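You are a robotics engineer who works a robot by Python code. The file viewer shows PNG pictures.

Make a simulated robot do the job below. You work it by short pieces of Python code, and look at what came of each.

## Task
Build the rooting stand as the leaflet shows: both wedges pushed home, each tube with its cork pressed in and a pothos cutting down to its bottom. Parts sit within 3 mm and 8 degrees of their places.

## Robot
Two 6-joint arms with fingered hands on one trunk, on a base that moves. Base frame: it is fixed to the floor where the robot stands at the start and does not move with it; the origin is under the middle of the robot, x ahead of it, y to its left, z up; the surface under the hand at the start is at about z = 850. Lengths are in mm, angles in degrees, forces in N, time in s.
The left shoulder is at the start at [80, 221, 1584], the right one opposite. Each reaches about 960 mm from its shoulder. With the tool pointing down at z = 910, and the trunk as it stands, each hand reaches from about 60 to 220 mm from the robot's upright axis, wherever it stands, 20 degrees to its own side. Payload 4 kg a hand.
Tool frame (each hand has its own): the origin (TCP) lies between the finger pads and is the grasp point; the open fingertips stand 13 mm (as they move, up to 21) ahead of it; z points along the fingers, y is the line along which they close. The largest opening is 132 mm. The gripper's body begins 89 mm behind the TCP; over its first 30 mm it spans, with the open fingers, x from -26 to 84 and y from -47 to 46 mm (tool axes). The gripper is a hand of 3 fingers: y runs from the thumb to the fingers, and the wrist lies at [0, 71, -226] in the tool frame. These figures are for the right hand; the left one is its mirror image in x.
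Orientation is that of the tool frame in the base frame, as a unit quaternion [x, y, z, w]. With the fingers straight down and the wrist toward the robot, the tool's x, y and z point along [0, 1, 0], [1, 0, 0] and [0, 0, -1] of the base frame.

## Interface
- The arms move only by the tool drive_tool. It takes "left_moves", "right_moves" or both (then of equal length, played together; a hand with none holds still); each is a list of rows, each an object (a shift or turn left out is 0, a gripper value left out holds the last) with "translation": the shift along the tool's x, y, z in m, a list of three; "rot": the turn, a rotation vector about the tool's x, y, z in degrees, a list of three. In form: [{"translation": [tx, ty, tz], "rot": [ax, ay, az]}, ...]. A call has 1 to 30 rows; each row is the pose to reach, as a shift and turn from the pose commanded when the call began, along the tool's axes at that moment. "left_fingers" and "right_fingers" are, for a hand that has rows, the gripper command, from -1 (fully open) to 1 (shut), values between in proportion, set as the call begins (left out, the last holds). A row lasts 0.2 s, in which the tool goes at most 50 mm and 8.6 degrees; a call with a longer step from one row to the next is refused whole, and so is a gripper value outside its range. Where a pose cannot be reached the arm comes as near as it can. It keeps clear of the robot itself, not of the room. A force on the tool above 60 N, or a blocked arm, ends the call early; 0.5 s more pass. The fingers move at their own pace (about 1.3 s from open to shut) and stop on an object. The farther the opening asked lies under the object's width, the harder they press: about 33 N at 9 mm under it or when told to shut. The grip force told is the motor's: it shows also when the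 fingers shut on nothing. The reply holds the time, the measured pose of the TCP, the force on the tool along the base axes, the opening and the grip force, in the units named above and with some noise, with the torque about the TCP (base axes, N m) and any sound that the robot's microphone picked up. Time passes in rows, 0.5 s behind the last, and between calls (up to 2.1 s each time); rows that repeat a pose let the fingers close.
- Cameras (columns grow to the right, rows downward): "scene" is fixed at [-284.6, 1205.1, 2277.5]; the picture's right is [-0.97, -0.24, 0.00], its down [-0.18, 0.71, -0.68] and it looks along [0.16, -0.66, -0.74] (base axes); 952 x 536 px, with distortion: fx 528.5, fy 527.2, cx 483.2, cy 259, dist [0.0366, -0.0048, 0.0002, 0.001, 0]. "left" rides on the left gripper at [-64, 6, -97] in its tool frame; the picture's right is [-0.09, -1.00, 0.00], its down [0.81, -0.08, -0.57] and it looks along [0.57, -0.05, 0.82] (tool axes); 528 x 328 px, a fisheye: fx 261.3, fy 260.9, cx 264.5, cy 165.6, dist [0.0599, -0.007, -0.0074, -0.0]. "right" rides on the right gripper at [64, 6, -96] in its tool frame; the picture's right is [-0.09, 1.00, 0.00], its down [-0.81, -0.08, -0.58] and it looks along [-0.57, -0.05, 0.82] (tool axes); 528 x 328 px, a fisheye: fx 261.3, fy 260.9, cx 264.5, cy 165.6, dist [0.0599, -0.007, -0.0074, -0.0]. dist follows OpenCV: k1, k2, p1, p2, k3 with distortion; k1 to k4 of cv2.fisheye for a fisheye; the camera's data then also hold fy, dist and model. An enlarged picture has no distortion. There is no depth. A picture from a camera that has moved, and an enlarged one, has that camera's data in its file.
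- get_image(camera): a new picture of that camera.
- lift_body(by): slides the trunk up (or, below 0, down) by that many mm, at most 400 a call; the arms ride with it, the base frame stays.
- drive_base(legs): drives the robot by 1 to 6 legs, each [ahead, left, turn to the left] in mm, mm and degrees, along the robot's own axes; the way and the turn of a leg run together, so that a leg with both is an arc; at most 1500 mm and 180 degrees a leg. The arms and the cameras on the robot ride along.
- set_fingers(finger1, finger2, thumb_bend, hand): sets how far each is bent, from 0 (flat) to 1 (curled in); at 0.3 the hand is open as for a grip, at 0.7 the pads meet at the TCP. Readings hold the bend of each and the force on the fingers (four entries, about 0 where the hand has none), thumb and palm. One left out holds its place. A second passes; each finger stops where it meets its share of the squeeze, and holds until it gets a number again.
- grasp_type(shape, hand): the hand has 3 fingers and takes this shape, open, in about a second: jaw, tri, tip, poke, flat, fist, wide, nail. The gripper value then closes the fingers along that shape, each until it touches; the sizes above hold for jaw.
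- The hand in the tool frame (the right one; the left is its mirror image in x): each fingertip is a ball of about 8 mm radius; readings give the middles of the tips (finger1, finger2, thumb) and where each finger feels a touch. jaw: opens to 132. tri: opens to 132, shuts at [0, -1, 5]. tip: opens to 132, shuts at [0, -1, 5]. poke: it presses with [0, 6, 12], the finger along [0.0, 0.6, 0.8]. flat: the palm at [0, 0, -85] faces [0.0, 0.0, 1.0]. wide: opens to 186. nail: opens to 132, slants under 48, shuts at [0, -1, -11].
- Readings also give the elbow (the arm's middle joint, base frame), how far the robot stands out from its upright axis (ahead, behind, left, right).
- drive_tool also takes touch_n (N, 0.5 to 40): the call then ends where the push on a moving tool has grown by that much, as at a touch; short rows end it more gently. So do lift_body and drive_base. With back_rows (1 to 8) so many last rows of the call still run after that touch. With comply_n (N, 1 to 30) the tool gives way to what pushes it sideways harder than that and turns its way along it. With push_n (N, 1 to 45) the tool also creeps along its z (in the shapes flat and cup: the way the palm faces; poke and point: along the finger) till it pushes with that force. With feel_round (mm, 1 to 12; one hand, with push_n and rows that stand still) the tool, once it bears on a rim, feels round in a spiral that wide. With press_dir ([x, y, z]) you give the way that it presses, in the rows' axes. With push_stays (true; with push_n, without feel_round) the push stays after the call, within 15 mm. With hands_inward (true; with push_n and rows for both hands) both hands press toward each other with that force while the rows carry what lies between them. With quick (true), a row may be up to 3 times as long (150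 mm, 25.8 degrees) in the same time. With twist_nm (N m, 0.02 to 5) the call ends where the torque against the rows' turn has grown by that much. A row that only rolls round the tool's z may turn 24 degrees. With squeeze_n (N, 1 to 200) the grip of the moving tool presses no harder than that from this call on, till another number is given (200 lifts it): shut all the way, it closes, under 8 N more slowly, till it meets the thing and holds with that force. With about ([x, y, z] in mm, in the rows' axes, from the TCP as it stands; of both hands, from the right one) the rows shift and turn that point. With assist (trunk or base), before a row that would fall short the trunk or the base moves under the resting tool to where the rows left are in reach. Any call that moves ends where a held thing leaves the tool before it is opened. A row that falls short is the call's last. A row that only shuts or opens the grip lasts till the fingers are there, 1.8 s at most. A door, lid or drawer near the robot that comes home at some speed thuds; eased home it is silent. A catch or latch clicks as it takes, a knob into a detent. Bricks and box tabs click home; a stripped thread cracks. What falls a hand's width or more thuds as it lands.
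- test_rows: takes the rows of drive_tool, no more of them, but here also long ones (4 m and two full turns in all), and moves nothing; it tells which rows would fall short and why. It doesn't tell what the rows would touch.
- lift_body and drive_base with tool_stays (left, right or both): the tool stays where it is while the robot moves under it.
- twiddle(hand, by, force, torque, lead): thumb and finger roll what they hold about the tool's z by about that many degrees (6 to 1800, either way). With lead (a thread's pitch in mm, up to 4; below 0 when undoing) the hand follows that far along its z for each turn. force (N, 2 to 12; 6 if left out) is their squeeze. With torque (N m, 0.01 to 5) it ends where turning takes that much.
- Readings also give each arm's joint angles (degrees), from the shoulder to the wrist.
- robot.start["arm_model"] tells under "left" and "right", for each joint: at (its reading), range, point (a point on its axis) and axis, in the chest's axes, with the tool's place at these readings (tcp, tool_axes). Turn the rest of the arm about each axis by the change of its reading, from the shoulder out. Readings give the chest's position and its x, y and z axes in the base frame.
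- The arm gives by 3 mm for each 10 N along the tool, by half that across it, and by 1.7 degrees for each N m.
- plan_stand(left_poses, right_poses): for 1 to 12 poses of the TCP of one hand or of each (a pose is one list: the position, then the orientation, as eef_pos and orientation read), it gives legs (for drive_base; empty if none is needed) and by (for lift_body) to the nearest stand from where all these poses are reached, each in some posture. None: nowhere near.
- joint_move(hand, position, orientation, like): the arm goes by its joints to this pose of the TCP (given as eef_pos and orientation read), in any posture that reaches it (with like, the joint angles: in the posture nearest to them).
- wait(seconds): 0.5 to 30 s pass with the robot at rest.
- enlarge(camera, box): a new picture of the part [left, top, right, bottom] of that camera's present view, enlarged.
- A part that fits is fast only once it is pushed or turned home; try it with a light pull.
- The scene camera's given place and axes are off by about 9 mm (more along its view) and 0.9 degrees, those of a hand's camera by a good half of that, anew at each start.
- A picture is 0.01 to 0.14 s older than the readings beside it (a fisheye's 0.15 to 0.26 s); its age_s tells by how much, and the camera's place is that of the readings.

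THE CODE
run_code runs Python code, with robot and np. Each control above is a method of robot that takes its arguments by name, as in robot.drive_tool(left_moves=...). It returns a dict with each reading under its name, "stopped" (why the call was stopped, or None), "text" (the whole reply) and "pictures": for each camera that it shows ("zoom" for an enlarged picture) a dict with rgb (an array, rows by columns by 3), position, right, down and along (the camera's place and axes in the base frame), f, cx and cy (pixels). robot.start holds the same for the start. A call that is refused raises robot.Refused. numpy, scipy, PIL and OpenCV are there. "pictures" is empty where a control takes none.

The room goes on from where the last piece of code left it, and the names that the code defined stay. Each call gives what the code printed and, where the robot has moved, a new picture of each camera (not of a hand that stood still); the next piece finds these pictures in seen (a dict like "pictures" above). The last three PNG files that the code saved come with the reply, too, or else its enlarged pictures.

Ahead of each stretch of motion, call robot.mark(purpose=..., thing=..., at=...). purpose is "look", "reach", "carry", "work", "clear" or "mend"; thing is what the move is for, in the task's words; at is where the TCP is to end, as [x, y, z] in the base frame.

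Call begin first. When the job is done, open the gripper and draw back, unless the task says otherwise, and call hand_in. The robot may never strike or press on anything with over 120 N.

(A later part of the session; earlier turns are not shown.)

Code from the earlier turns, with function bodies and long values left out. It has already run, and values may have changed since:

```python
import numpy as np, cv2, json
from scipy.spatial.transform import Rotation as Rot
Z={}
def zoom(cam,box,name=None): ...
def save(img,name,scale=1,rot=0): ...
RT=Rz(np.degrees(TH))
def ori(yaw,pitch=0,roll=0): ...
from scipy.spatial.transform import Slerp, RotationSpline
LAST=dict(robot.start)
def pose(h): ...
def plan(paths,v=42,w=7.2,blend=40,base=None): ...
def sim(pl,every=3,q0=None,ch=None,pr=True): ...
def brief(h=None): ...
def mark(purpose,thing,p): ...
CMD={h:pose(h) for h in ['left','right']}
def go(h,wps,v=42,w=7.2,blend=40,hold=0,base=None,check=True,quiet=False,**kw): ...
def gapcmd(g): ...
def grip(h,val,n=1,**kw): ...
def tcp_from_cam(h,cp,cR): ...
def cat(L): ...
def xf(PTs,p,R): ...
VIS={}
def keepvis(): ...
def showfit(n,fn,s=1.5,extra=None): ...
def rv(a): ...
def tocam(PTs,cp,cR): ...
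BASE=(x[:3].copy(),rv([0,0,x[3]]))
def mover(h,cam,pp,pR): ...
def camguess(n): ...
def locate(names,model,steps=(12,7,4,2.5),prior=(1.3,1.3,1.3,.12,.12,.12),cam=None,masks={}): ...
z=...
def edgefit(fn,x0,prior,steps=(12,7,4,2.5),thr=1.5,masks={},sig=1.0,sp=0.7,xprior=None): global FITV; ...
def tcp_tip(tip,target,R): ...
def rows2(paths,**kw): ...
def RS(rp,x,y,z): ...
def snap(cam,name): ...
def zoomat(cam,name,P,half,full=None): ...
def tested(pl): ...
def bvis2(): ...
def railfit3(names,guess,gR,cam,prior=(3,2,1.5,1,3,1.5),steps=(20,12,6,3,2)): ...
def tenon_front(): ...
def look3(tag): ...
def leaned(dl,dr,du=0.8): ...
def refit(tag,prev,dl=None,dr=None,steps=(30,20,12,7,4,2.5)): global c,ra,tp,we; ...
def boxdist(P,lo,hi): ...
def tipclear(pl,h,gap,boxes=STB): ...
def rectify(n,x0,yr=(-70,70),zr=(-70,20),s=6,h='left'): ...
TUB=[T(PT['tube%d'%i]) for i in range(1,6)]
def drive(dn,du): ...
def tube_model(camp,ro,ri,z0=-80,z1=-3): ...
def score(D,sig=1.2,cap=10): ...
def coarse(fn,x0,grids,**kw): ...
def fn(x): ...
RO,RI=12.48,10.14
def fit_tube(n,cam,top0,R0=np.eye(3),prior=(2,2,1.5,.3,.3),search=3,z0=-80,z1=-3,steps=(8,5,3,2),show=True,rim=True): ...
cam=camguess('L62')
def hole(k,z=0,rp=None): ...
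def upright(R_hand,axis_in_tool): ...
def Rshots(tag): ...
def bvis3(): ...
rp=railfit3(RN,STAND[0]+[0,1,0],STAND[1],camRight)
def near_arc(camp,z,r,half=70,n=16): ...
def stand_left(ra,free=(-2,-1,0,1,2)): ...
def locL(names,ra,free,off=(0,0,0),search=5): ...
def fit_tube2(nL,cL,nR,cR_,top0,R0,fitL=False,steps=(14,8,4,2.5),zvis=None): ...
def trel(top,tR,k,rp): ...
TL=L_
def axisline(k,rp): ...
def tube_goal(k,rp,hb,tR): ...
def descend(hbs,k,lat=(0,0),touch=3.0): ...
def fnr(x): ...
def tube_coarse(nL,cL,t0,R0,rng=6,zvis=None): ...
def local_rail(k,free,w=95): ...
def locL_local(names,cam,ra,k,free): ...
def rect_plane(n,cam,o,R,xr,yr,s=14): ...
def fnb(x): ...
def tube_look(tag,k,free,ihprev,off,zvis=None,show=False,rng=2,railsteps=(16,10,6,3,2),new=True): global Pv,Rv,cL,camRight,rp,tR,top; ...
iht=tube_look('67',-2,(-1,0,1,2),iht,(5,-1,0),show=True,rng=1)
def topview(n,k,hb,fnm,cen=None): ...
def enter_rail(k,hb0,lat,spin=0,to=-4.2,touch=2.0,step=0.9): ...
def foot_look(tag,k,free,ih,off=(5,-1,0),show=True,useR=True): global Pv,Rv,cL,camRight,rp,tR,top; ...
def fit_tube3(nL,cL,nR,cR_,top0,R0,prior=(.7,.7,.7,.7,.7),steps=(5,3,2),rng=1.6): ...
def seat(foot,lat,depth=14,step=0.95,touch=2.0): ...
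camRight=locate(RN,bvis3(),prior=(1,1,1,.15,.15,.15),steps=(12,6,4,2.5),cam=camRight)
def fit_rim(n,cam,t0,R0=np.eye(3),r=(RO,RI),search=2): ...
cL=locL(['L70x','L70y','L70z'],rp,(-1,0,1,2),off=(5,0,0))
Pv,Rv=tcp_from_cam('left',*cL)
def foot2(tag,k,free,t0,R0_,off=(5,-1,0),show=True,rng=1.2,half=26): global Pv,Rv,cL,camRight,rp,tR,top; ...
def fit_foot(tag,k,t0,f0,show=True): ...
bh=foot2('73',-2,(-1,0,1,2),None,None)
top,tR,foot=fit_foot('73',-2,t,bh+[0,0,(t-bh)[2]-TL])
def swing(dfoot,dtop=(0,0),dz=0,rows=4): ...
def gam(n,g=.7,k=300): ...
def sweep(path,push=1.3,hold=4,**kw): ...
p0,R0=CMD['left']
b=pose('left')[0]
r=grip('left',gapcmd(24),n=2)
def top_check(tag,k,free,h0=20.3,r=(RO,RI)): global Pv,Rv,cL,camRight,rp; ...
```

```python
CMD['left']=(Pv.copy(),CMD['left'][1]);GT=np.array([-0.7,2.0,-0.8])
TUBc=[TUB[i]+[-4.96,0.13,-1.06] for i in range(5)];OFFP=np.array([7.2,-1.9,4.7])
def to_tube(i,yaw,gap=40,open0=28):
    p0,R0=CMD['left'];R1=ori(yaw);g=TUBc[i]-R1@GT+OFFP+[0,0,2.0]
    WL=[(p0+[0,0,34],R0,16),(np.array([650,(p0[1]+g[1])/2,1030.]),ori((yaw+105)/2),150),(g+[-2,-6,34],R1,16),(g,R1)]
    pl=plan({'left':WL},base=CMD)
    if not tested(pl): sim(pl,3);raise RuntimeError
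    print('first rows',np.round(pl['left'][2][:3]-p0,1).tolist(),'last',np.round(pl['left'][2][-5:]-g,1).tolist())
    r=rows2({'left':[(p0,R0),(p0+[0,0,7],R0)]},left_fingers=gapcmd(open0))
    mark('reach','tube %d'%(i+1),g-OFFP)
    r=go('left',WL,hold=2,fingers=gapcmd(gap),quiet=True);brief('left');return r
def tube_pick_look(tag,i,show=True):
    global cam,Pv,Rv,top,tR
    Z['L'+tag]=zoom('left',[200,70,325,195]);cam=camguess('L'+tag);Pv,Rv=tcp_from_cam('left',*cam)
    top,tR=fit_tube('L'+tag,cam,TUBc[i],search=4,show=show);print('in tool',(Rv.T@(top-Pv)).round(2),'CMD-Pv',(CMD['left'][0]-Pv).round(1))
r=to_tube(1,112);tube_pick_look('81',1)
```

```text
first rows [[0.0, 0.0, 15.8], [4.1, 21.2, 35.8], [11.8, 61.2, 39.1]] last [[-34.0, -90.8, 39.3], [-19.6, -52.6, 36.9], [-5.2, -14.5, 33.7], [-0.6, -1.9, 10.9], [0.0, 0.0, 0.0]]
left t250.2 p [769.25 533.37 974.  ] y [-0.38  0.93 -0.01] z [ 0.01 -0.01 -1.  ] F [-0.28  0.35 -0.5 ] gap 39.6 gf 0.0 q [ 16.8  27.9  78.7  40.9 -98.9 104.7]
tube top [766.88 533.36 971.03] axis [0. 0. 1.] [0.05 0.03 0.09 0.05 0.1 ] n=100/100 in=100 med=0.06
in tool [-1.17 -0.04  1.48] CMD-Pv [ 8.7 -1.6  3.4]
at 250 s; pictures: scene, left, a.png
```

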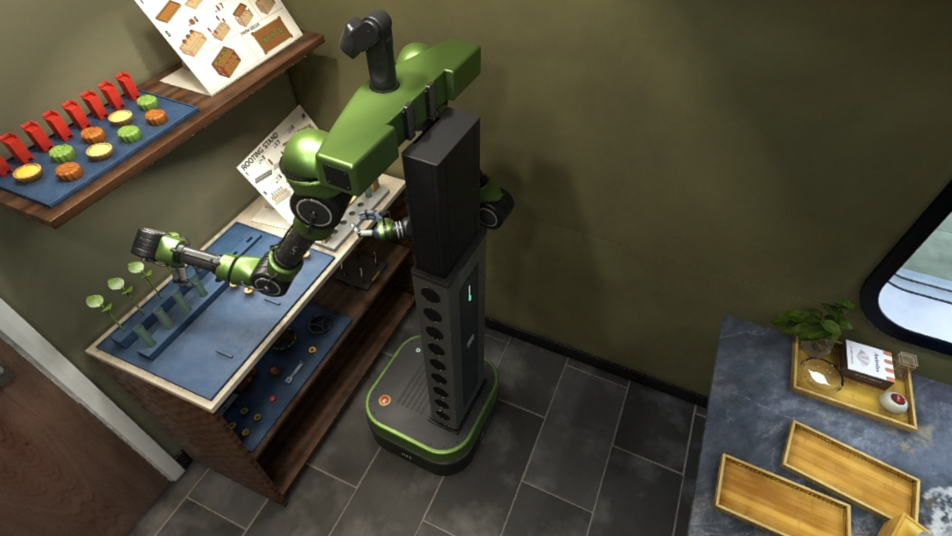

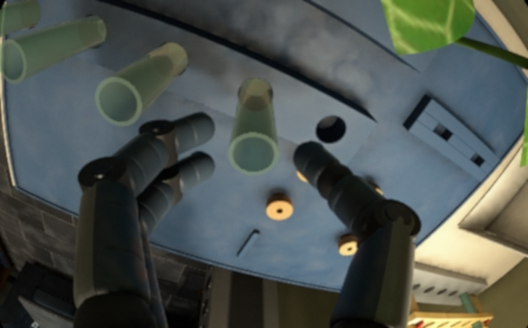

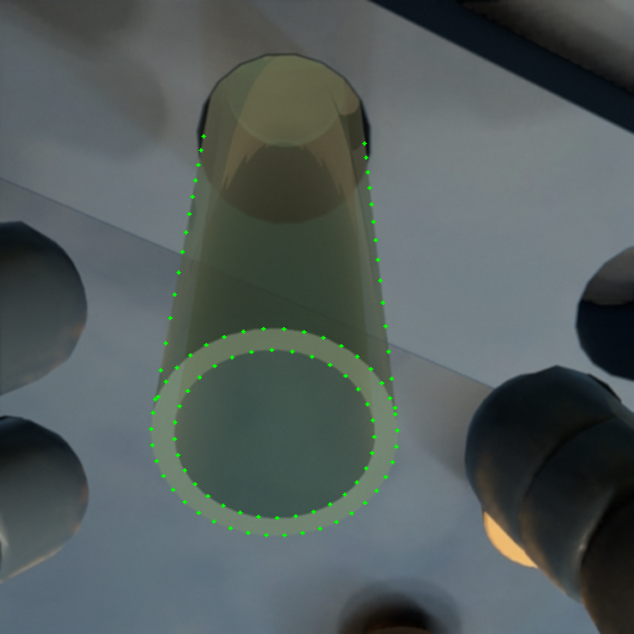

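```python
OFFS=np.array([7.2,-1.9,4.7])*0   # CMD minus true at the stand (CMD was set true there)
def tube_grab(tag,i,sq=16):
    global cam,Pv,Rv,top,tR,iht,OFFP
    OFFP=0.5*OFFP+0.5*(CMD['left'][0]-Pv)
    d=(top-Rv@GT)-Pv;p0,R0=CMD['left']
    r=rows2({'left':[(p0+d*.7,R0),(p0+d,R0)]+[(p0+d,R0)]*5},left_fingers=1,squeeze_n=sq);brief('left');print(LAST['left_fingertips'],LAST['left_finger forces'])
    Z['L'+tag]=zoom('left',[200,70,325,195]);cam=camguess('L'+tag);Pv,Rv=tcp_from_cam('left',*cam)
    top,tR=fit_tube('L'+tag,cam,Pv+Rv@(GT+[0,0,-1.5]),prior=(2,2,1.5,1.5,1.5),search=2,show=False);iht=(Rv.T@(top-Pv),Rv.T@tR);print('in tool',iht[0].round(2),iht[1][:,2].round(4))
    return LAST['left_finger forces'][4]>5 and min(LAST['left_finger forces'][:2])>2
def tube_carry(k,yaw,hb=8):
    Rh=upright(ori(yaw),iht[1][:,2]);ph=hole(k,hb+TL,rp)-Rh@iht[0]+OFFS
    p0,R0=CMD['left'];u=ph[1]
    WL=[(p0+[0,0,62],R0,22),(np.array([690,min(p0[1]-120,400),1078.]),ori(110),80),(np.array([632,u+70,1094.]),Rh,60),(ph+[3,6,16],Rh,12),(ph,Rh)]
    pl=plan({'left':WL},base=CMD)
    if not tested(pl): sim(pl,3);raise RuntimeError
    print('first rows',np.round(pl['left'][2][:3]-p0,1).tolist(),'last',np.round(pl['left'][2][-5:]-ph,1).tolist())
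    mark('carry','tube',ph);r=go('left',WL,hold=4,quiet=True);brief('left');return r
if tube_grab('82',1):
    r=tube_carry(-1,108)
    iht=tube_look('83',-1,(0,1,2),iht,(5,-1,0),show=True,rng=3)
```

```text
left t251.8 p [770.55 528.43 972.2 ] y [-0.38  0.93 -0.01] z [ 0.   -0.01 -1.  ] F [0.71 0.55 0.  ] gap 17.7 gf 15.8 q [ 16.5  27.9  78.2  40.8 -98.4 104.6]
[[-12.3, 17.1, 4.5], [11.6, 14.5, 5.2], [-0.2, -16.2, 2.7]] [9.0, 7.2, 0.1, 0.1, 14.7, 0.0]
tube top [767.94 532.41 971.38] axis [ 0.01 -0.01  1.  ] [0.06 0.03 0.1  0.06 0.11] n=90/100 in=88 med=0.09
in tool [-1.8   1.42 -2.41] [-0.   -0.03 -1.  ]
first rows [[0.0, 0.0, 16.1], [-0.9, -1.4, 51.0], [-19.5, -29.6, 71.7]] last [[52.8, 100.0, 20.4], [39.5, 60.7, 20.3], [17.1, 25.7, 17.7], [2.1, 4.0, 10.3], [0.0, 0.0, 0.0]]
left t257.3 p [ 580.56  -75.44 1073.7 ] y [-0.31  0.95 -0.03] z [ 0.01 -0.03 -1.  ] F [-0.08 -0.12 -0.2 ] gap 17.7 gf 15.8 q [-52.4  33.5  86.   13.  -79.3 162.7]
cam [ 0.07  0.07 -0.07  0.   -0.01 -0.01] [0.25 0.38 0.4  0.05 0.07 0.07] n=134/312 in=125 med=0.12
rail [583.57 -16.46 950.65] [0.14 0.1  0.19] n=245/580 in=231 med=0.31
camL [ 5.89 -2.27 -0.12] [0.08 0.37 0.2 ] [0.19 0.18 0.11] n=395/990 in=375 med=0.36
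 local [ 0.26 -0.03  0.87  0.    0.    0.07] n=176/392 in=174 med=0.24
tube [-0.25 -0.29 -0.77  0.17  0.01  0.06] [0.03 0.03 0.05 0.02 0.03 0.05] n=223/300 in=187 med=0.40 L 116.21398146266718
bottom rel rail hole [-0.3  -6.2   7.59] top [  0.59  -1.21 123.64] base hole rel rail hole [  0.25  -0.38 -82.1 ]
Pv-CMD [ 0.8 -1.5  0.2] in tool [-1.63  1.72 -1.65] [-0.02  0.   -1.  ]
at 257 s; pictures: scene, left, b.png, a.png, c.png
```

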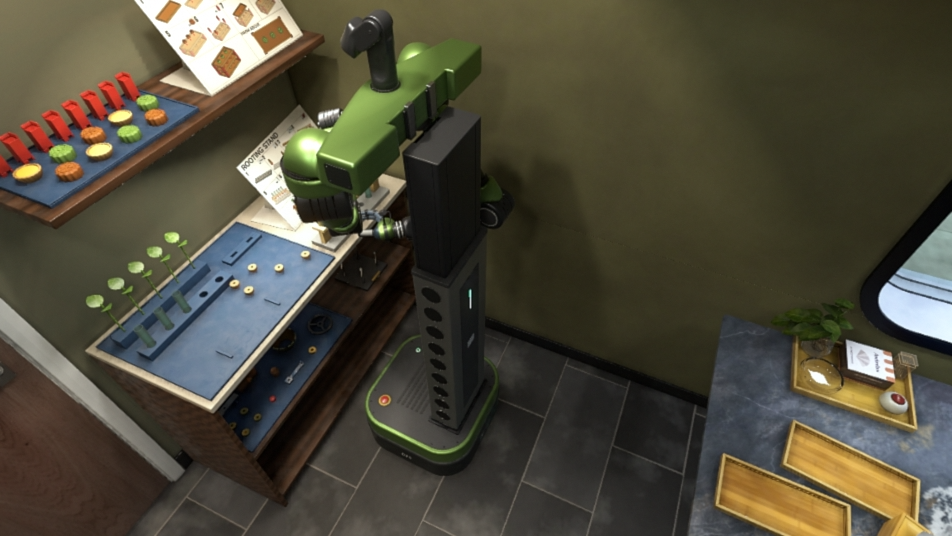

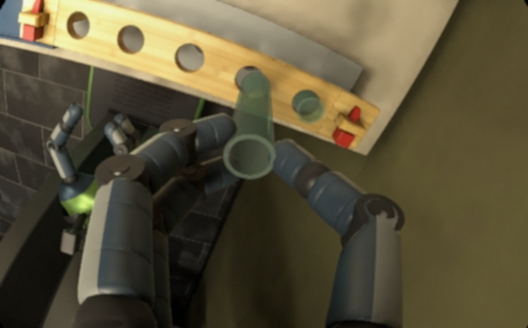

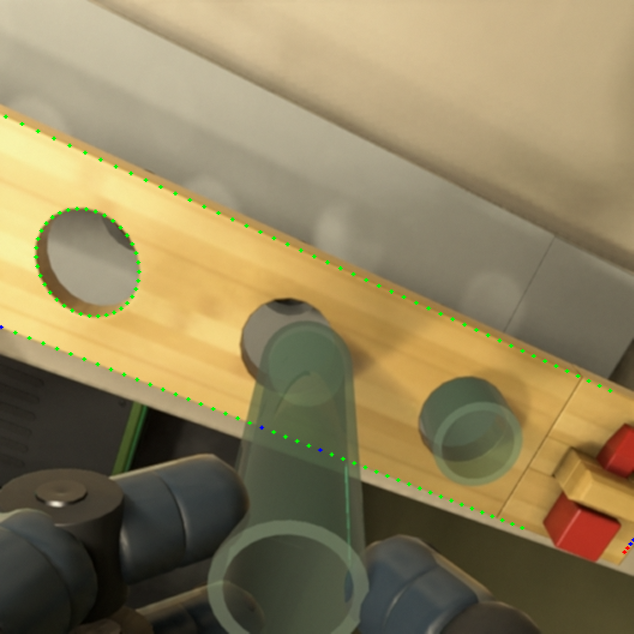

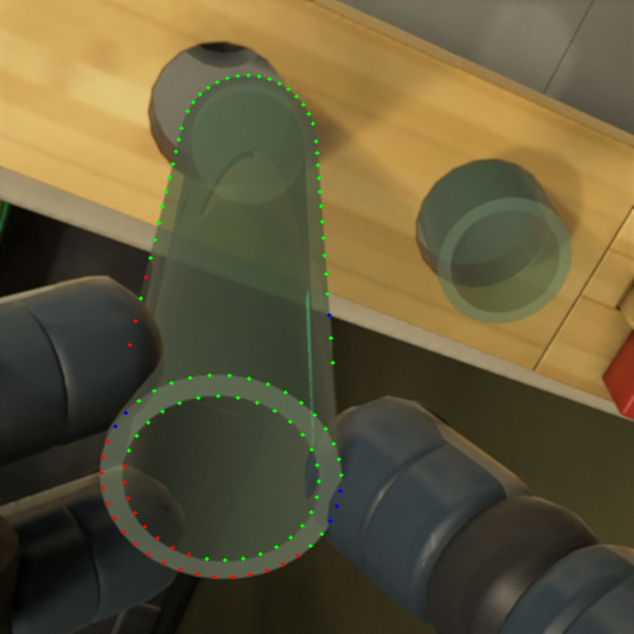

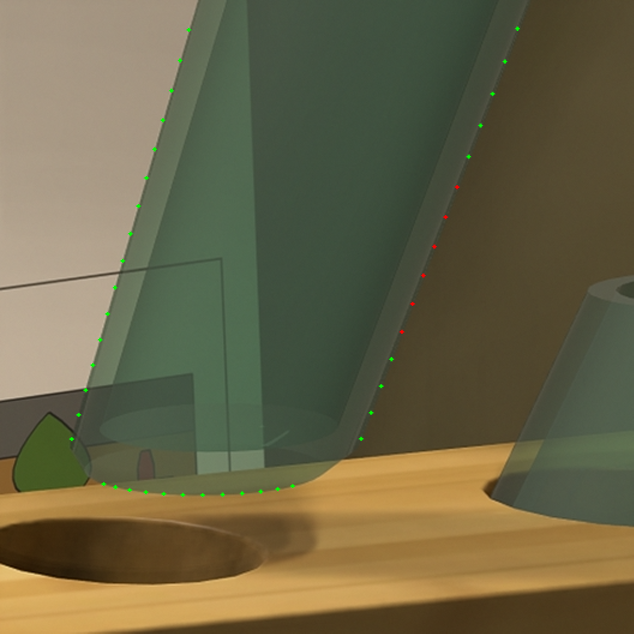

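```python
def locL_local(names,cam,ra,k,free):
    m=xf(local_rail(k,free),*ra)
    def fn(x): return {n:tocam(m,cam[0]+x[:3],rv(x[3:])@cam[1]) for n in names}
    x,sd,info=edgefit(fn,np.zeros(6),[1,1,.03,.02,.02,.1],steps=(6,4,2.5));keepvis();print(' local',x.round(2),info)
    return cam[0]+x[:3],rv(x[3:])@cam[1]
def tube_align(k,hb=2.0):
    mv=mover('left',cL,top,tR);P_,R_=mv(*tube_goal(k,rp,hb,tR));print('move',(P_-CMD['left'][0]).round(2))
    r=go('left',[(P_+[0,0,3],R_,3),(P_,R_)],v=4,w=1.5,hold=5,quiet=True);return r
r=tube_align(-1)
iht=tube_look('84',-1,(0,1,2),iht,(5,-1,0),show=False,rng=1)
zoomat('left','L84g',hole(-1,2,rp),26);topview('L84g',-1,2,'a.png');save(Z['R84'],'c.png')
```

```text
move [-0.96  1.82 -5.57]
cam [-0.12 -0.04  0.02  0.01 -0.01  0.01] [0.25 0.38 0.39 0.05 0.07 0.07] n=134/312 in=126 med=0.13
rail [583.52 -16.46 950.7 ] [0.15 0.08 0.23] n=245/580 in=234 med=0.30
camL [ 6.11 -1.04  0.77] [0.02 0.19 0.15] [0.2  0.18 0.12] n=393/990 in=363 med=0.39
 local [ 0.12  0.17  0.02 -0.    0.02  0.09] n=187/392 in=175 med=0.39
tube [ 0.12  0.08  0.22  0.92 -0.22  0.07] [0.04 0.02 0.06 0.03 0.05 0.05] n=190/300 in=110 med=0.79 L 116.22802550937087
bottom rel rail hole [1.21 2.87 0.16] top [ -1.75   1.6  116.28] base hole rel rail hole [  0.24  -0.39 -82.13]
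Pv-CMD [-0.3 -0.  -0.8] in tool [-1.12  1.44 -0.89] [ 0.01 -0.01 -1.  ]
at 259 s; pictures: scene, left, a.png, c.png
```

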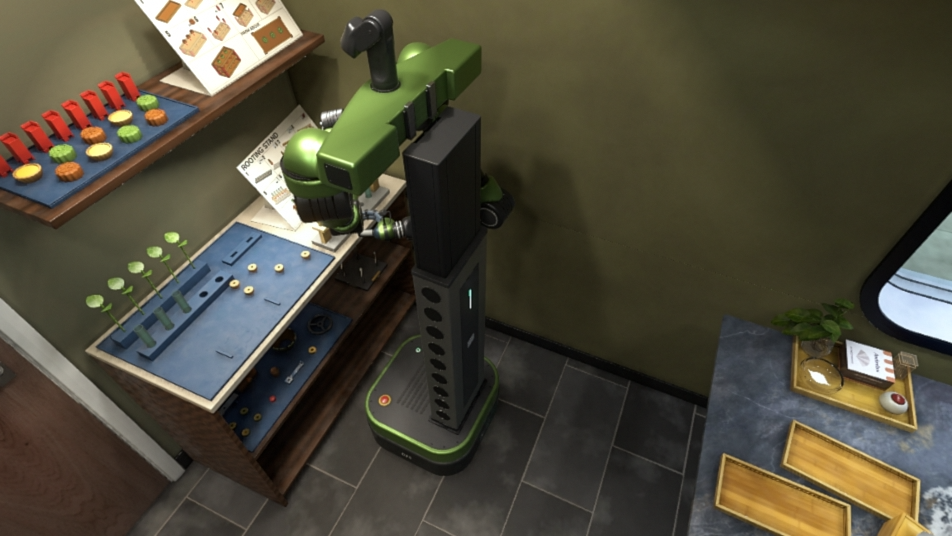

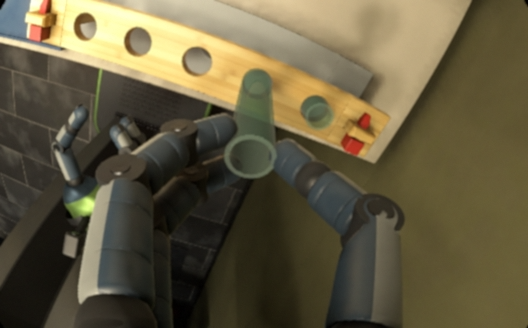

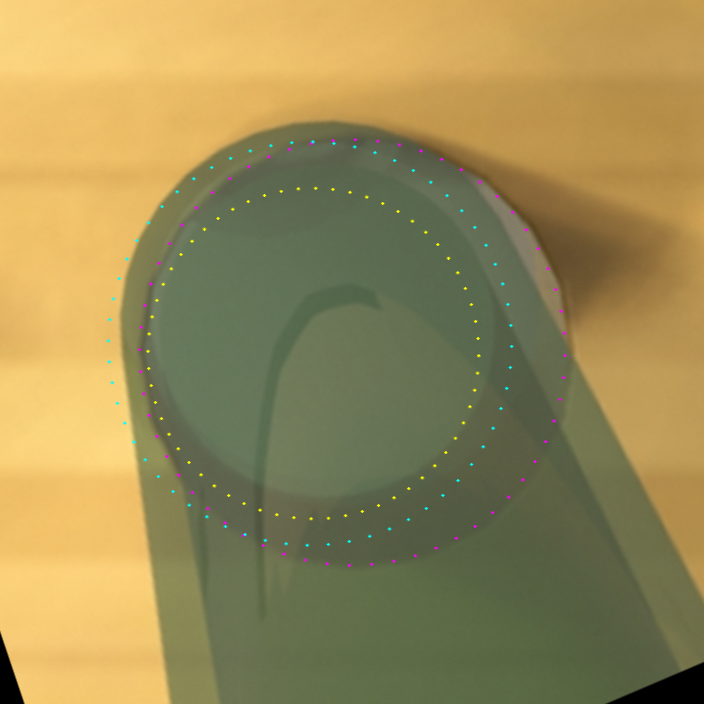

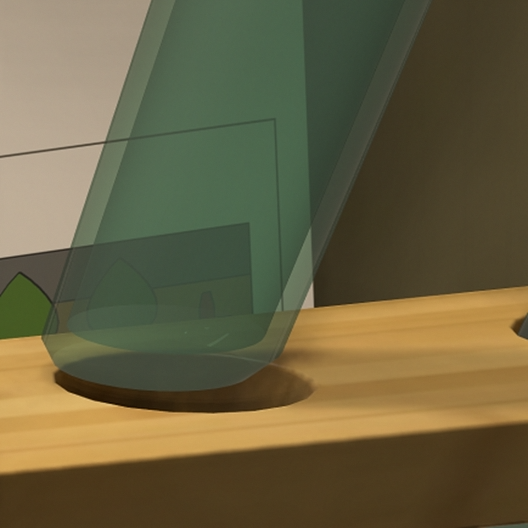

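```python
brief('left');print(LAST['left_fingertips'],LAST['left_finger forces'],LAST['left_bend'],LAST.get('left_mean force'))
def fit_inhand(nL,cam,t0,R0,rng=4,show=None):
    """tube pose from the left picture alone"""
    t1,R1=tube_coarse(nL,cam,t0,R0,rng)
    def parts(x): return t1+x[:3],rv([x[3],x[4],0])@R1
    def fn(x):
        tp_,R=parts(x);a=R.T@(cam[0]-tp_)
        return {nL:tocam(xf(cat([tube_model(a,RO,RI,-TL+3,-25),near_arc(a,-TL+2.6,RO)]),tp_,R),*cam)}
    x,sd,info=edgefit(fn,np.zeros(5),[1,1,1,1,1],steps=(6,4,2.5),thr=1.0);keepvis();print(' inhand',info)
    if show: showfit(nL,show,1.2)
    VIS.clear();return parts(x)
for tag in ['83','84']:
    cam=camguess('L'+tag);P_,R_=tcp_from_cam('left',*cam);t_,R2_=fit_inhand('L'+tag,cam,P_+R_@np.array([-1.3,1.6,-2]),np.eye(3),show='a.png')
    print(tag,(R_.T@(t_-P_)).round(2),(R_.T@R2_[:,2]).round(4))
ih=(R_.T@(t_-P_),R_.T@R2_);t0,R0_=Pv+Rv@ih[0],Rv@ih[1];trel(t0,R0_,-1,rp)
top,tR,_=fit_tube2('L84',cL,['R84','R84b'],camRight,t0,R0_,steps=(8,5,3,2));showfit('R84','c.png',1.2);VIS.clear();trel(top,tR,-1,rp)
```

```text
left t259.2 p [ 579.46  -73.52 1066.8 ] y [-0.31  0.95 -0.  ] z [ 0.02  0.01 -1.  ] F [-0.06  0.29 -0.5 ] gap 16.2 gf 16.3 q [-53.1  33.7  85.   11.1 -80.  162.6]
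[[-12.3, 17.1, 4.5], [11.4, 13.2, 4.7], [-0.2, -16.2, 2.7]] [9.4, 6.7, 0.0, 0.0, 13.9, 0.1] [0.65, 0.67, 0.65] [0.04, -0.07, -0.16]
 inhand n=108/116 in=107 med=0.10
83 [-2.23  1.79 -2.67] [-0.02  0.   -1.  ]
 inhand n=109/116 in=106 med=0.11
84 [-1.96  1.33 -2.28] [ 0.01  0.   -1.  ]
bottom rel rail hole [3.08 2.21 1.59] top [ -0.95   1.74 117.68] base hole rel rail hole [  0.24  -0.39 -82.13]
tube [-0.1  -0.04 -0.16 -0.04  0.06 -0.02] [0.03 0.02 0.05 0.02 0.03 0.04] n=224/300 in=207 med=0.23 L 116.13465248208666
bottom rel rail hole [2.85 2.08 1.43] top [ -1.05   1.7  117.52] base hole rel rail hole [  0.24  -0.39 -82.13]
at 259 s; pictures: a.png, c.png
```

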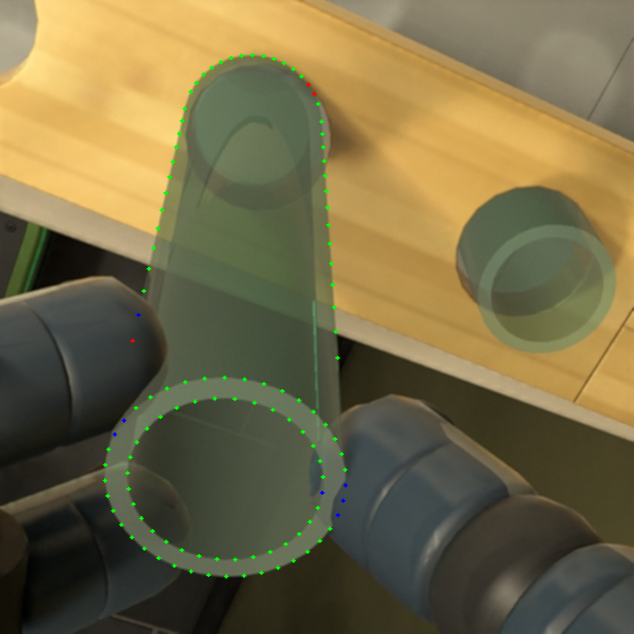

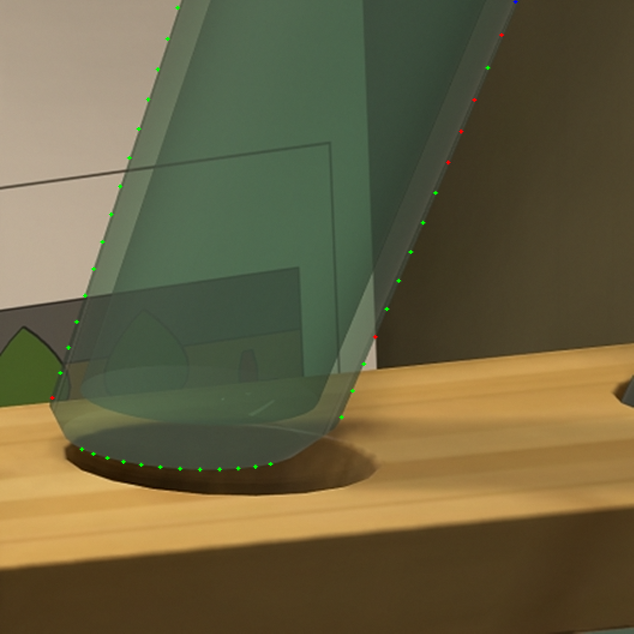

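```python
def meanF(): return RT.T@np.array(LAST.get('left_mean force') or LAST['left_wrist_force'])
def try_rail(k,hb0,to=-5.0,settle=4):
    F0=meanF();mv=mover('left',cL,top,tR)
    W=[mv(*tube_goal(k,rp,hb0,tR))]*settle+[mv(*tube_goal(k,rp,hb,tR)) for hb in np.linspace(hb0,to,8)[1:]]
    p0,R0=CMD['left'];W[0]=((p0+W[0][0])/2,Slerp([0,1],Rot.from_matrix([R0,W[0][1]]))(0.5).as_matrix())
    r=rows2({'left':W+[W[-1]]*3},touch_n=3.5);dF=meanF()-F0;print('dF',dF.round(2),LAST['left_fingertips']);return mv,(not r['stopped'] and dF[2]<0.9)
mv,ok=try_rail(-1,1.8);print(ok)
zoomat('left','L85g',hole(-1,0,rp),26);zoomat('right','R85',hole(-1,5,rp),24);save(Z['L85g'],'a.png',1.1);save(Z['R85'],'c.png',1.1)
```

```text
dF [-0.18 -0.07  0.64] [[-12.3, 17.1, 4.5], [11.4, 13.2, 4.7], [-0.2, -16.2, 2.7]]
True
at 262 s; pictures: scene, left, a.png, c.png
```

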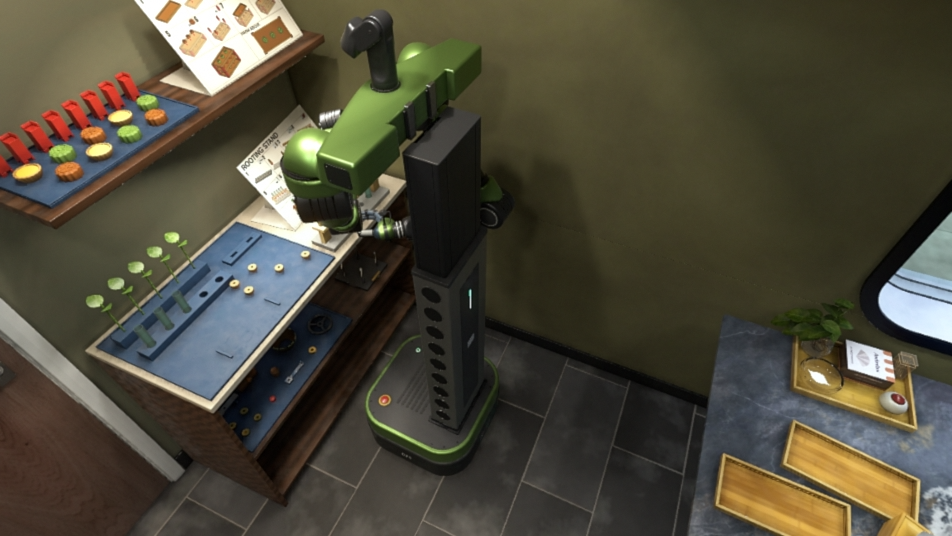

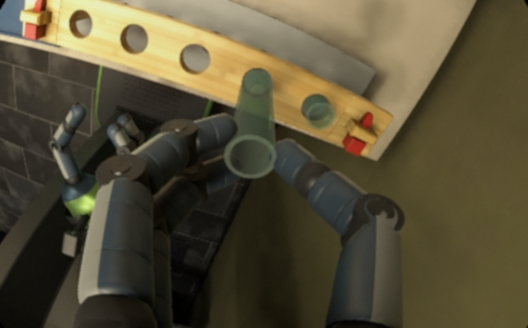

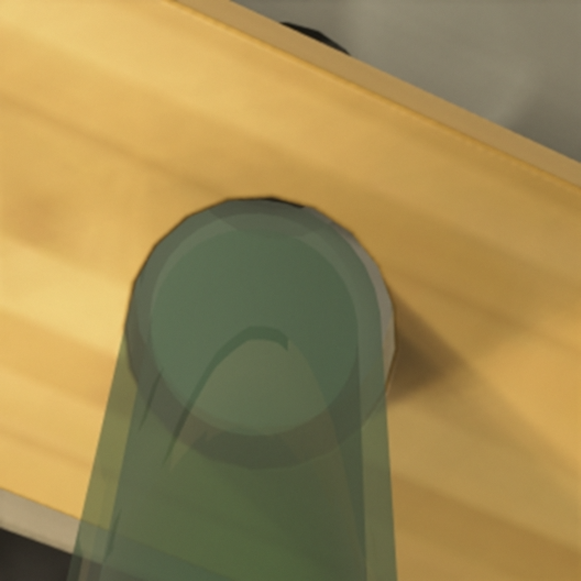

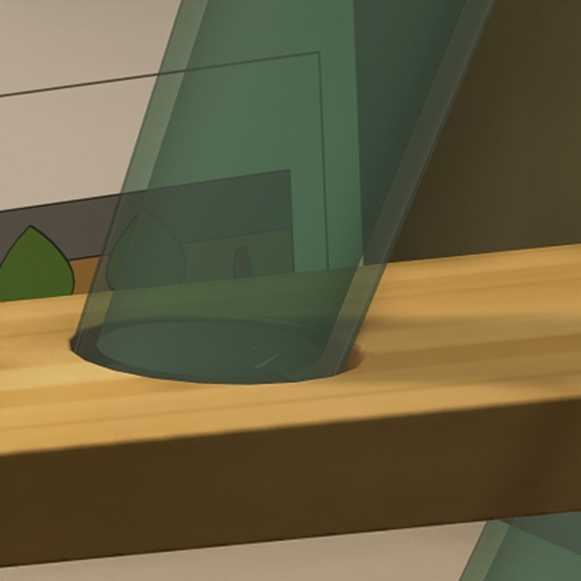

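```python
import inspect
zoomat('right','R86',hole(-1,4,rp),24);Z['L86']=zoom('left',[205,60,335,190])
save(Z['R86'],'a.png') if False else None
print(LAST['left_finger forces'] if 'left_finger forces' in LAST else None, pose('left')[0])
```

```text
[9.4, 6.8, 0.0, 0.1, 14.0, 0.0] [ 580.84  -74.77 1062.7 ]
at 262 s; pictures: 709_zoom.png, 710_zoom.png
```

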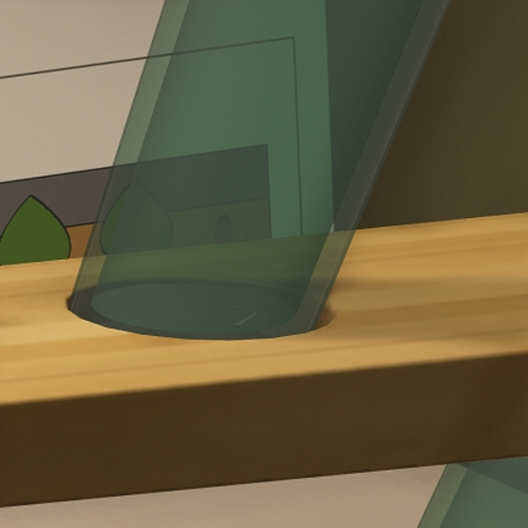

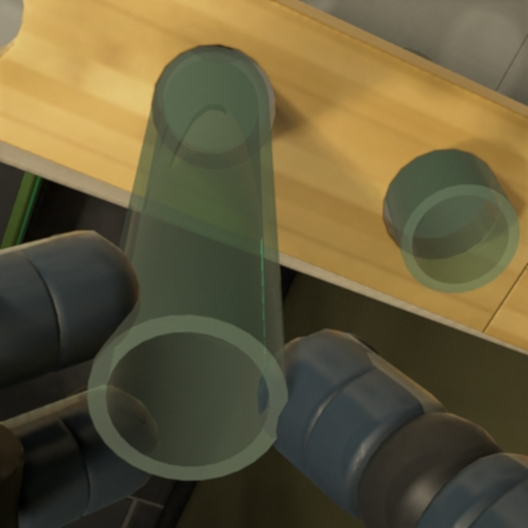

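```python
F0=meanF();p0,R0=CMD['left']
mark('carry','tube 2',hole(-1,21,rp))
W=[(p0+[0,-0.4,0],R0),(p0+[0,-0.8,0],R0),(p0+[0,-0.8,-0.3],R0)]+[(p0+[0,-0.8,-0.3-0.9*i],R0) for i in range(1,7)]
r=rows2({'left':W+[W[-1]]*2},touch_n=2.0);brief('left');print(r['stopped'],(meanF()-F0).round(2))
zoomat('right','R87',hole(-1,0,rp),24);Z['L87']=zoom('left',[205,60,335,190])
```

```text
>> ["stopped in row 6 (left hand): the force on the tool changed by as much as was asked; the commanded pose now lies on the row's line, as far along as the tool got"]
left t263.9 p [ 581.23  -75.2  1062.6 ] y [-0.31  0.95  0.01] z [-0.01  0.01 -1.  ] F [ 0.35 -0.74  1.  ] gap 16.2 gf 15.9 q [-52.6  34.2  83.2  12.6 -79.6 162.7]
stopped in row 6 (left hand): the force on the tool changed by as much as was asked; the commanded pose now lies on the row's line, as far along as the tool got [0. 0. 0.]
at 264 s; pictures: scene, 713_zoom.png, 714_zoom.png
```

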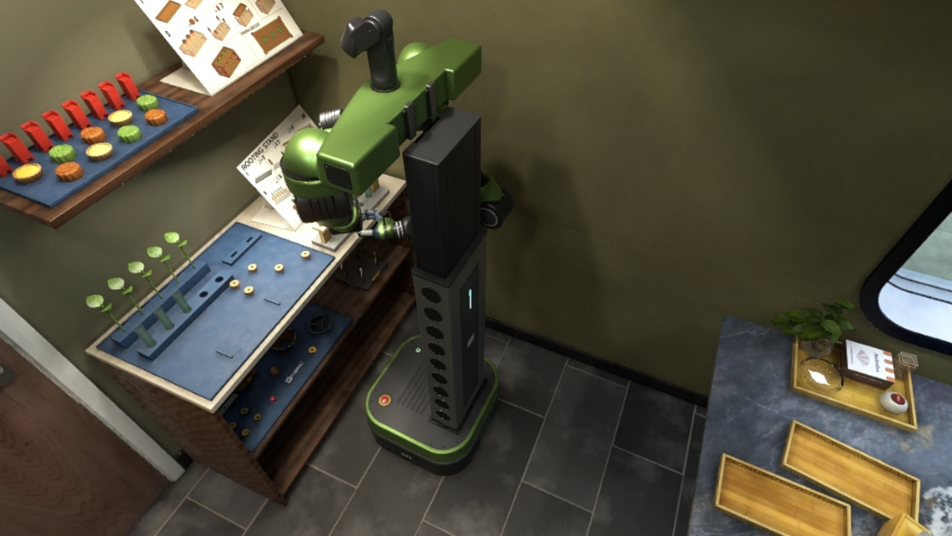

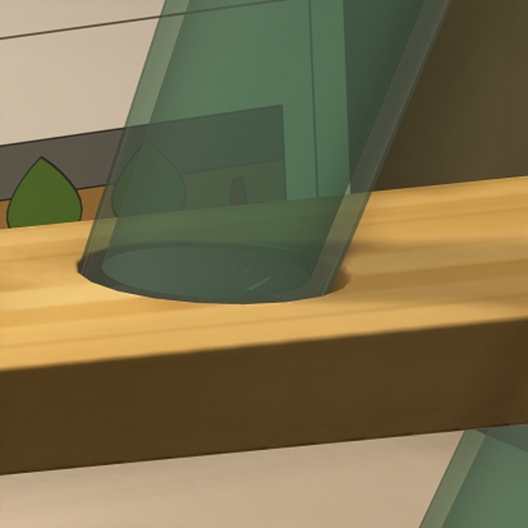

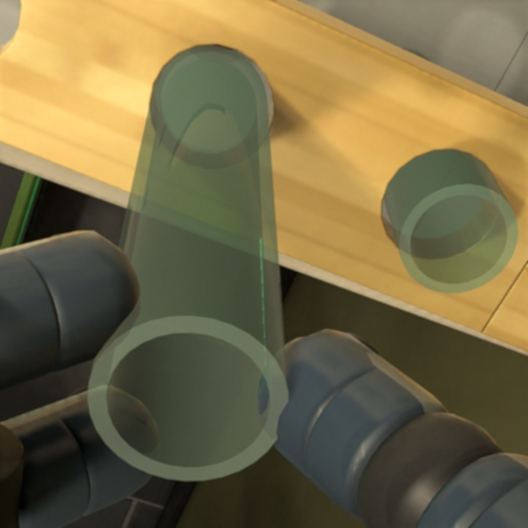

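```python
CMD['left']=(np.array([583.04,-74.98,1060.3]),CMD['left'][1])
z=zoom('left',[235,65,280,110]);Z['L87f']=z;save(gam(z['rgb'],0.8) if callable(gam) else z,'a.png',1.6);print(z['rgb'].shape,z['f'],z['cx'],z['cy'])
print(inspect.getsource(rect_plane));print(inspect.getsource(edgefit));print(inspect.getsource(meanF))
```

```text
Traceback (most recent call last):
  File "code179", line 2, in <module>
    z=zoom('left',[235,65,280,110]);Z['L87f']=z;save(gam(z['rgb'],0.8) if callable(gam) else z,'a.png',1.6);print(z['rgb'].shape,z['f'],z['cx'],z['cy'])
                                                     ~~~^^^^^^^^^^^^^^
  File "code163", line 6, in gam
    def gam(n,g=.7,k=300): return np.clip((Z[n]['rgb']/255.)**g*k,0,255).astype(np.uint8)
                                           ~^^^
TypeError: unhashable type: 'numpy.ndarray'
at 264 s; pictures: 716_zoom.png
```

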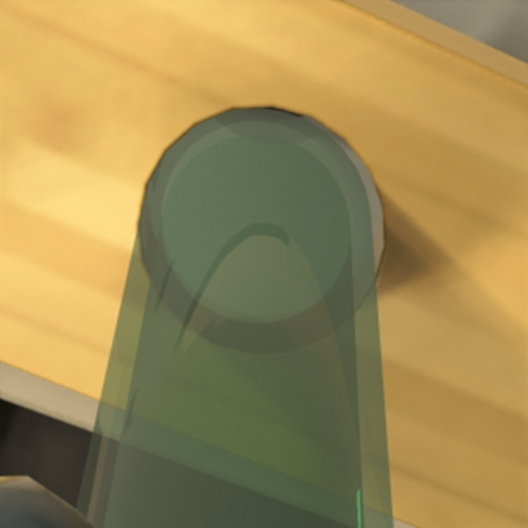

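```python
p0,R0=CMD['left'];b=pose('left')[0];e=np.array([0.25,-0.97,0])
W=[(p0+e*s,R0) for s in (0.4,0.8,1.2,1.6,1.6,1.2)]
r=rows2({'left':W+[W[-1]]*3},push_n=1.2);brief('left');d=pose('left')[0]-b;print(r['stopped'],d.round(2))
CMD['left']=(W[-1][0]+[0,0,d[2]],R0)
zoomat('right','R88',hole(-1,0,rp),24);Z['L88']=zoom('left',[230,60,290,120])
```

```text
left t265.9 p [ 580.54  -75.34 1061.5 ] y [-0.31  0.95  0.01] z [-0.01  0.01 -1.  ] F [0.18 0.14 1.1 ] gap 16.4 gf 16.3 q [-52.6  34.4  82.9  12.6 -79.4 162.7]
None [-0.69 -0.14 -1.1 ]
at 266 s; pictures: scene, 719_zoom.png, 720_zoom.png
```

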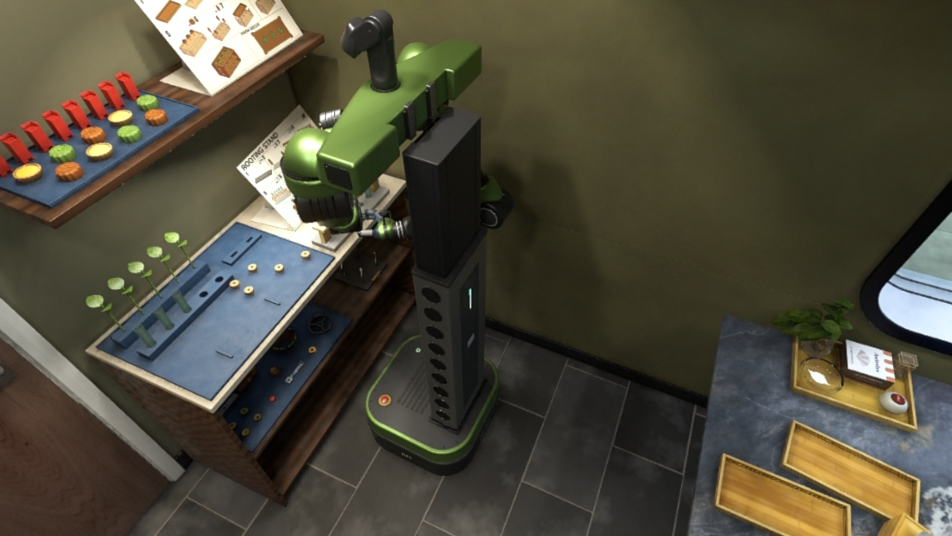

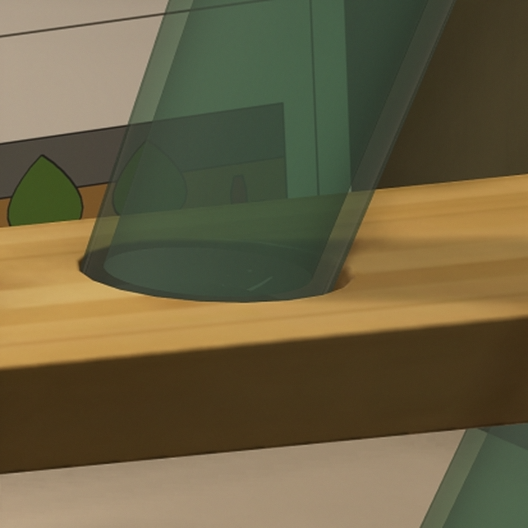

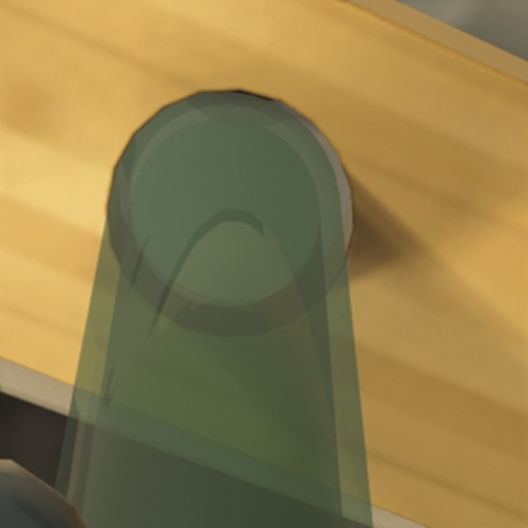

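```python
def footsweep(path,L=116.,push=1.2,hold=3,**kw):
    """foot offsets (n,u) made by turning about the TCP, with a light push along the tool"""
    p0,R0=CMD['left'];W=[]
    for f in path:
        f=np.array([f[0],f[1],0.]);w=np.cross([0,0,-1.],f)/L;W.append((p0,rv(np.degrees(w))@R0))
    b=pose('left')[0];r=rows2({'left':W+[W[-1]]*hold},push_n=push,**kw);brief('left');dz=pose('left')[0][2]-b[2]
    CMD['left']=(W[-1][0]+[0,0,dz],W[-1][1]);print('sank',round(-dz,1));return r
e=np.array([0.25,-0.97])
r=footsweep([e*s for s in (0.7,1.4,2.1,2.1,1.4,0.9)])
zoomat('right','R89',hole(-1,0,rp),24);Z['L89']=zoom('left',[230,60,290,120])
```

```text
left t268.1 p [ 580.09  -76.14 1059.1 ] y [-0.31  0.95 -0.01] z [-0.   -0.01 -1.  ] F [ 0.33  0.37 -0.4 ] gap 16.4 gf 16.0 q [-52.6  33.8  83.2  12.7 -78.5 162.6]
sank 2.4
at 268 s; pictures: scene, left, 724_zoom.png, 725_zoom.png
```

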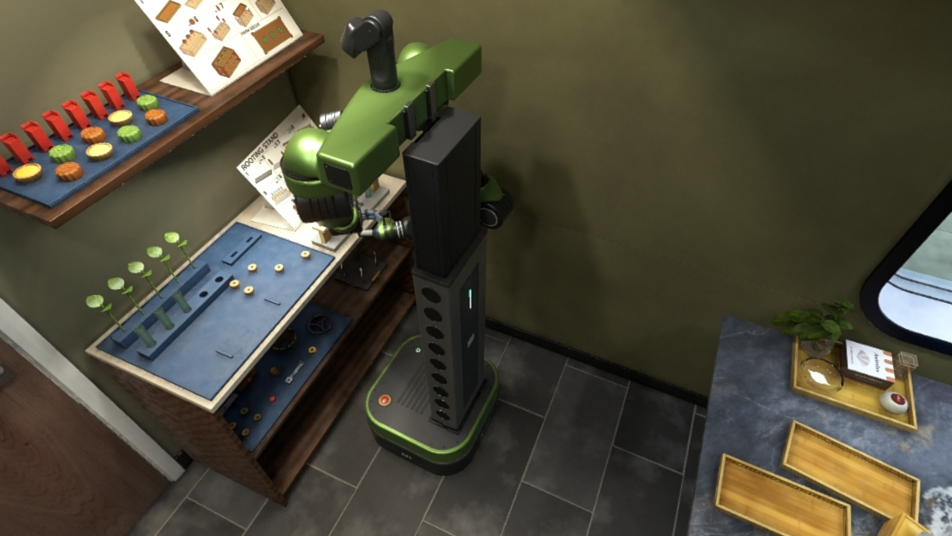

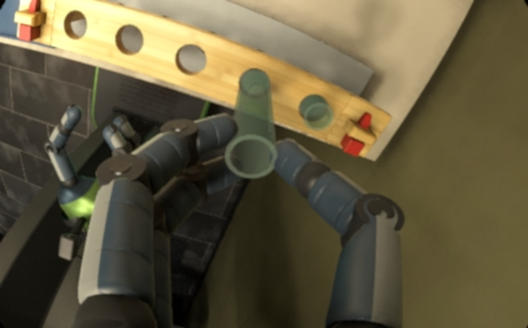

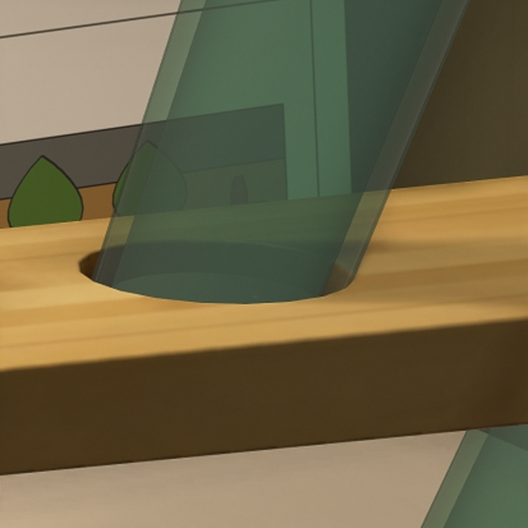

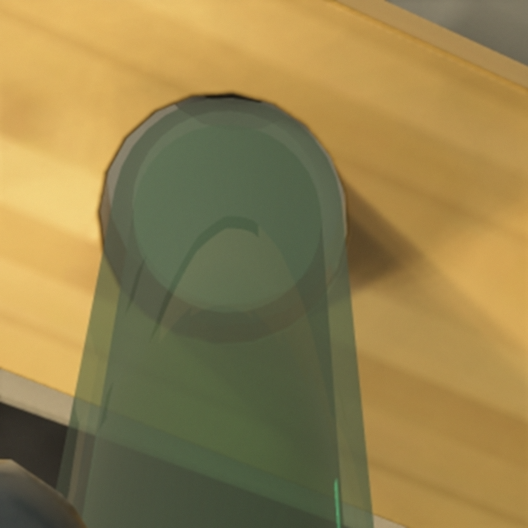

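```python
t=top_check('90',-1,[0,1,2],h0=TL-7)
a,d=axisline(-1,rp);print('axis',d.round(4),'top off axis',((t-a)-((t-a)@d)*d).round(2),(t-a)@d-TL)
```

```text
cam [ 0.07  0.04  0.03 -0.    0.   -0.  ] [0.25 0.38 0.39 0.05 0.07 0.07] n=134/312 in=127 med=0.12
rail [583.51 -16.51 950.69] [0.15 0.07 0.21] n=247/580 in=235 med=0.27
camL [5.88 0.73 2.09] [-0.08  0.27  0.23] [0.19 0.17 0.11] n=386/990 in=351 med=0.37
rim n=68/72 in=66 med=0.16
top rel rail hole [ -0.24  -1.13 109.51] foot z 75.5 in tool [-2.1  0.9 -2.5] Pv-CMD [-0.9  0.5  0.8]
axis [-0.  0.  1.] top off axis [ 0.12 -1.59  0.  ] -6.649936836147077
at 268 s; pictures: a.png
```

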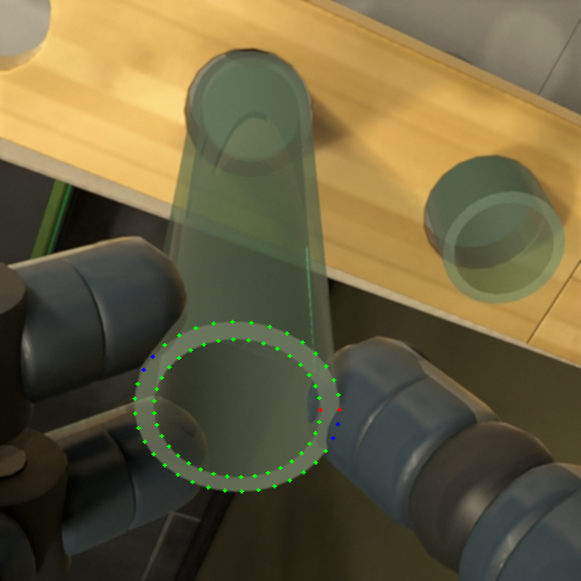

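```python
def frame_from(top,bot):
    z=(top-bot)/np.linalg.norm(top-bot);w=np.cross([0,0,1.],z);return rv(np.degrees(w))
top=t;tR=frame_from(top,a+np.array([0,-0.6,0])-6.6*d);ih=(Rv.T@(top-Pv),Rv.T@tR)
mv=mover('left',cL,top,tR);p0,R0=CMD['left']
hbs=[-7.5,-9,-12,-16,-21,-27,-34,-42,-50,-58,-65,-71,-75,-77.5,-78.5]
W=[mv(*tube_goal(-1,rp,hb,tR)) for hb in hbs]
W[0]=((p0+W[0][0])/2,Slerp([0,1],Rot.from_matrix([R0,W[0][1]]))(0.5).as_matrix())
print((W[1][0]-p0).round(2))
r=rows2({'left':W+[W[-1]]*4},touch_n=3.0);brief('left');print(r['stopped'])
if not r['stopped']: foot=foot_look('91',-1,[0,1,2],ih,useR=False)
```

```text
[-0.11  1.57 -2.34]
left t272.6 p [581.49 -74.94 985.9 ] y [-0.31  0.95 -0.01] z [ 0.   -0.01 -1.  ] F [-0.47  0.82 -0.3 ] gap 16.8 gf 15.6 q [-52.5  30.2  76.8  13.6 -68.4 160. ]
None
cam [ 0.01 -0.04 -0.1   0.01  0.   -0.01] [0.25 0.38 0.4  0.05 0.07 0.07] n=132/312 in=125 med=0.12
rail [583.5  -16.48 950.67] [0.14 0.08 0.19] n=245/580 in=234 med=0.29
camL [ 5.55 -1.23  0.81] [0.14 0.1  0.08] [0.1  0.13 0.06] n=318/990 in=288 med=0.27
foot by left only [0.23 0.13 1.8 ]
tube [ 0.   0.   0.  -1.6 -0.4] [-0.16 -0.16  0.02  0.58 -0.26] [0.06 0.03 0.1  0.08 0.03] n=80/84 in=79 med=0.14
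foot rel base hole [0.6  1.14 1.84] at rail [-0.13 -0.18 -0.  ] Pv-CMD [-1.2 -0.1 -1.1]
at 273 s; pictures: scene, left, b.png, a.png
```

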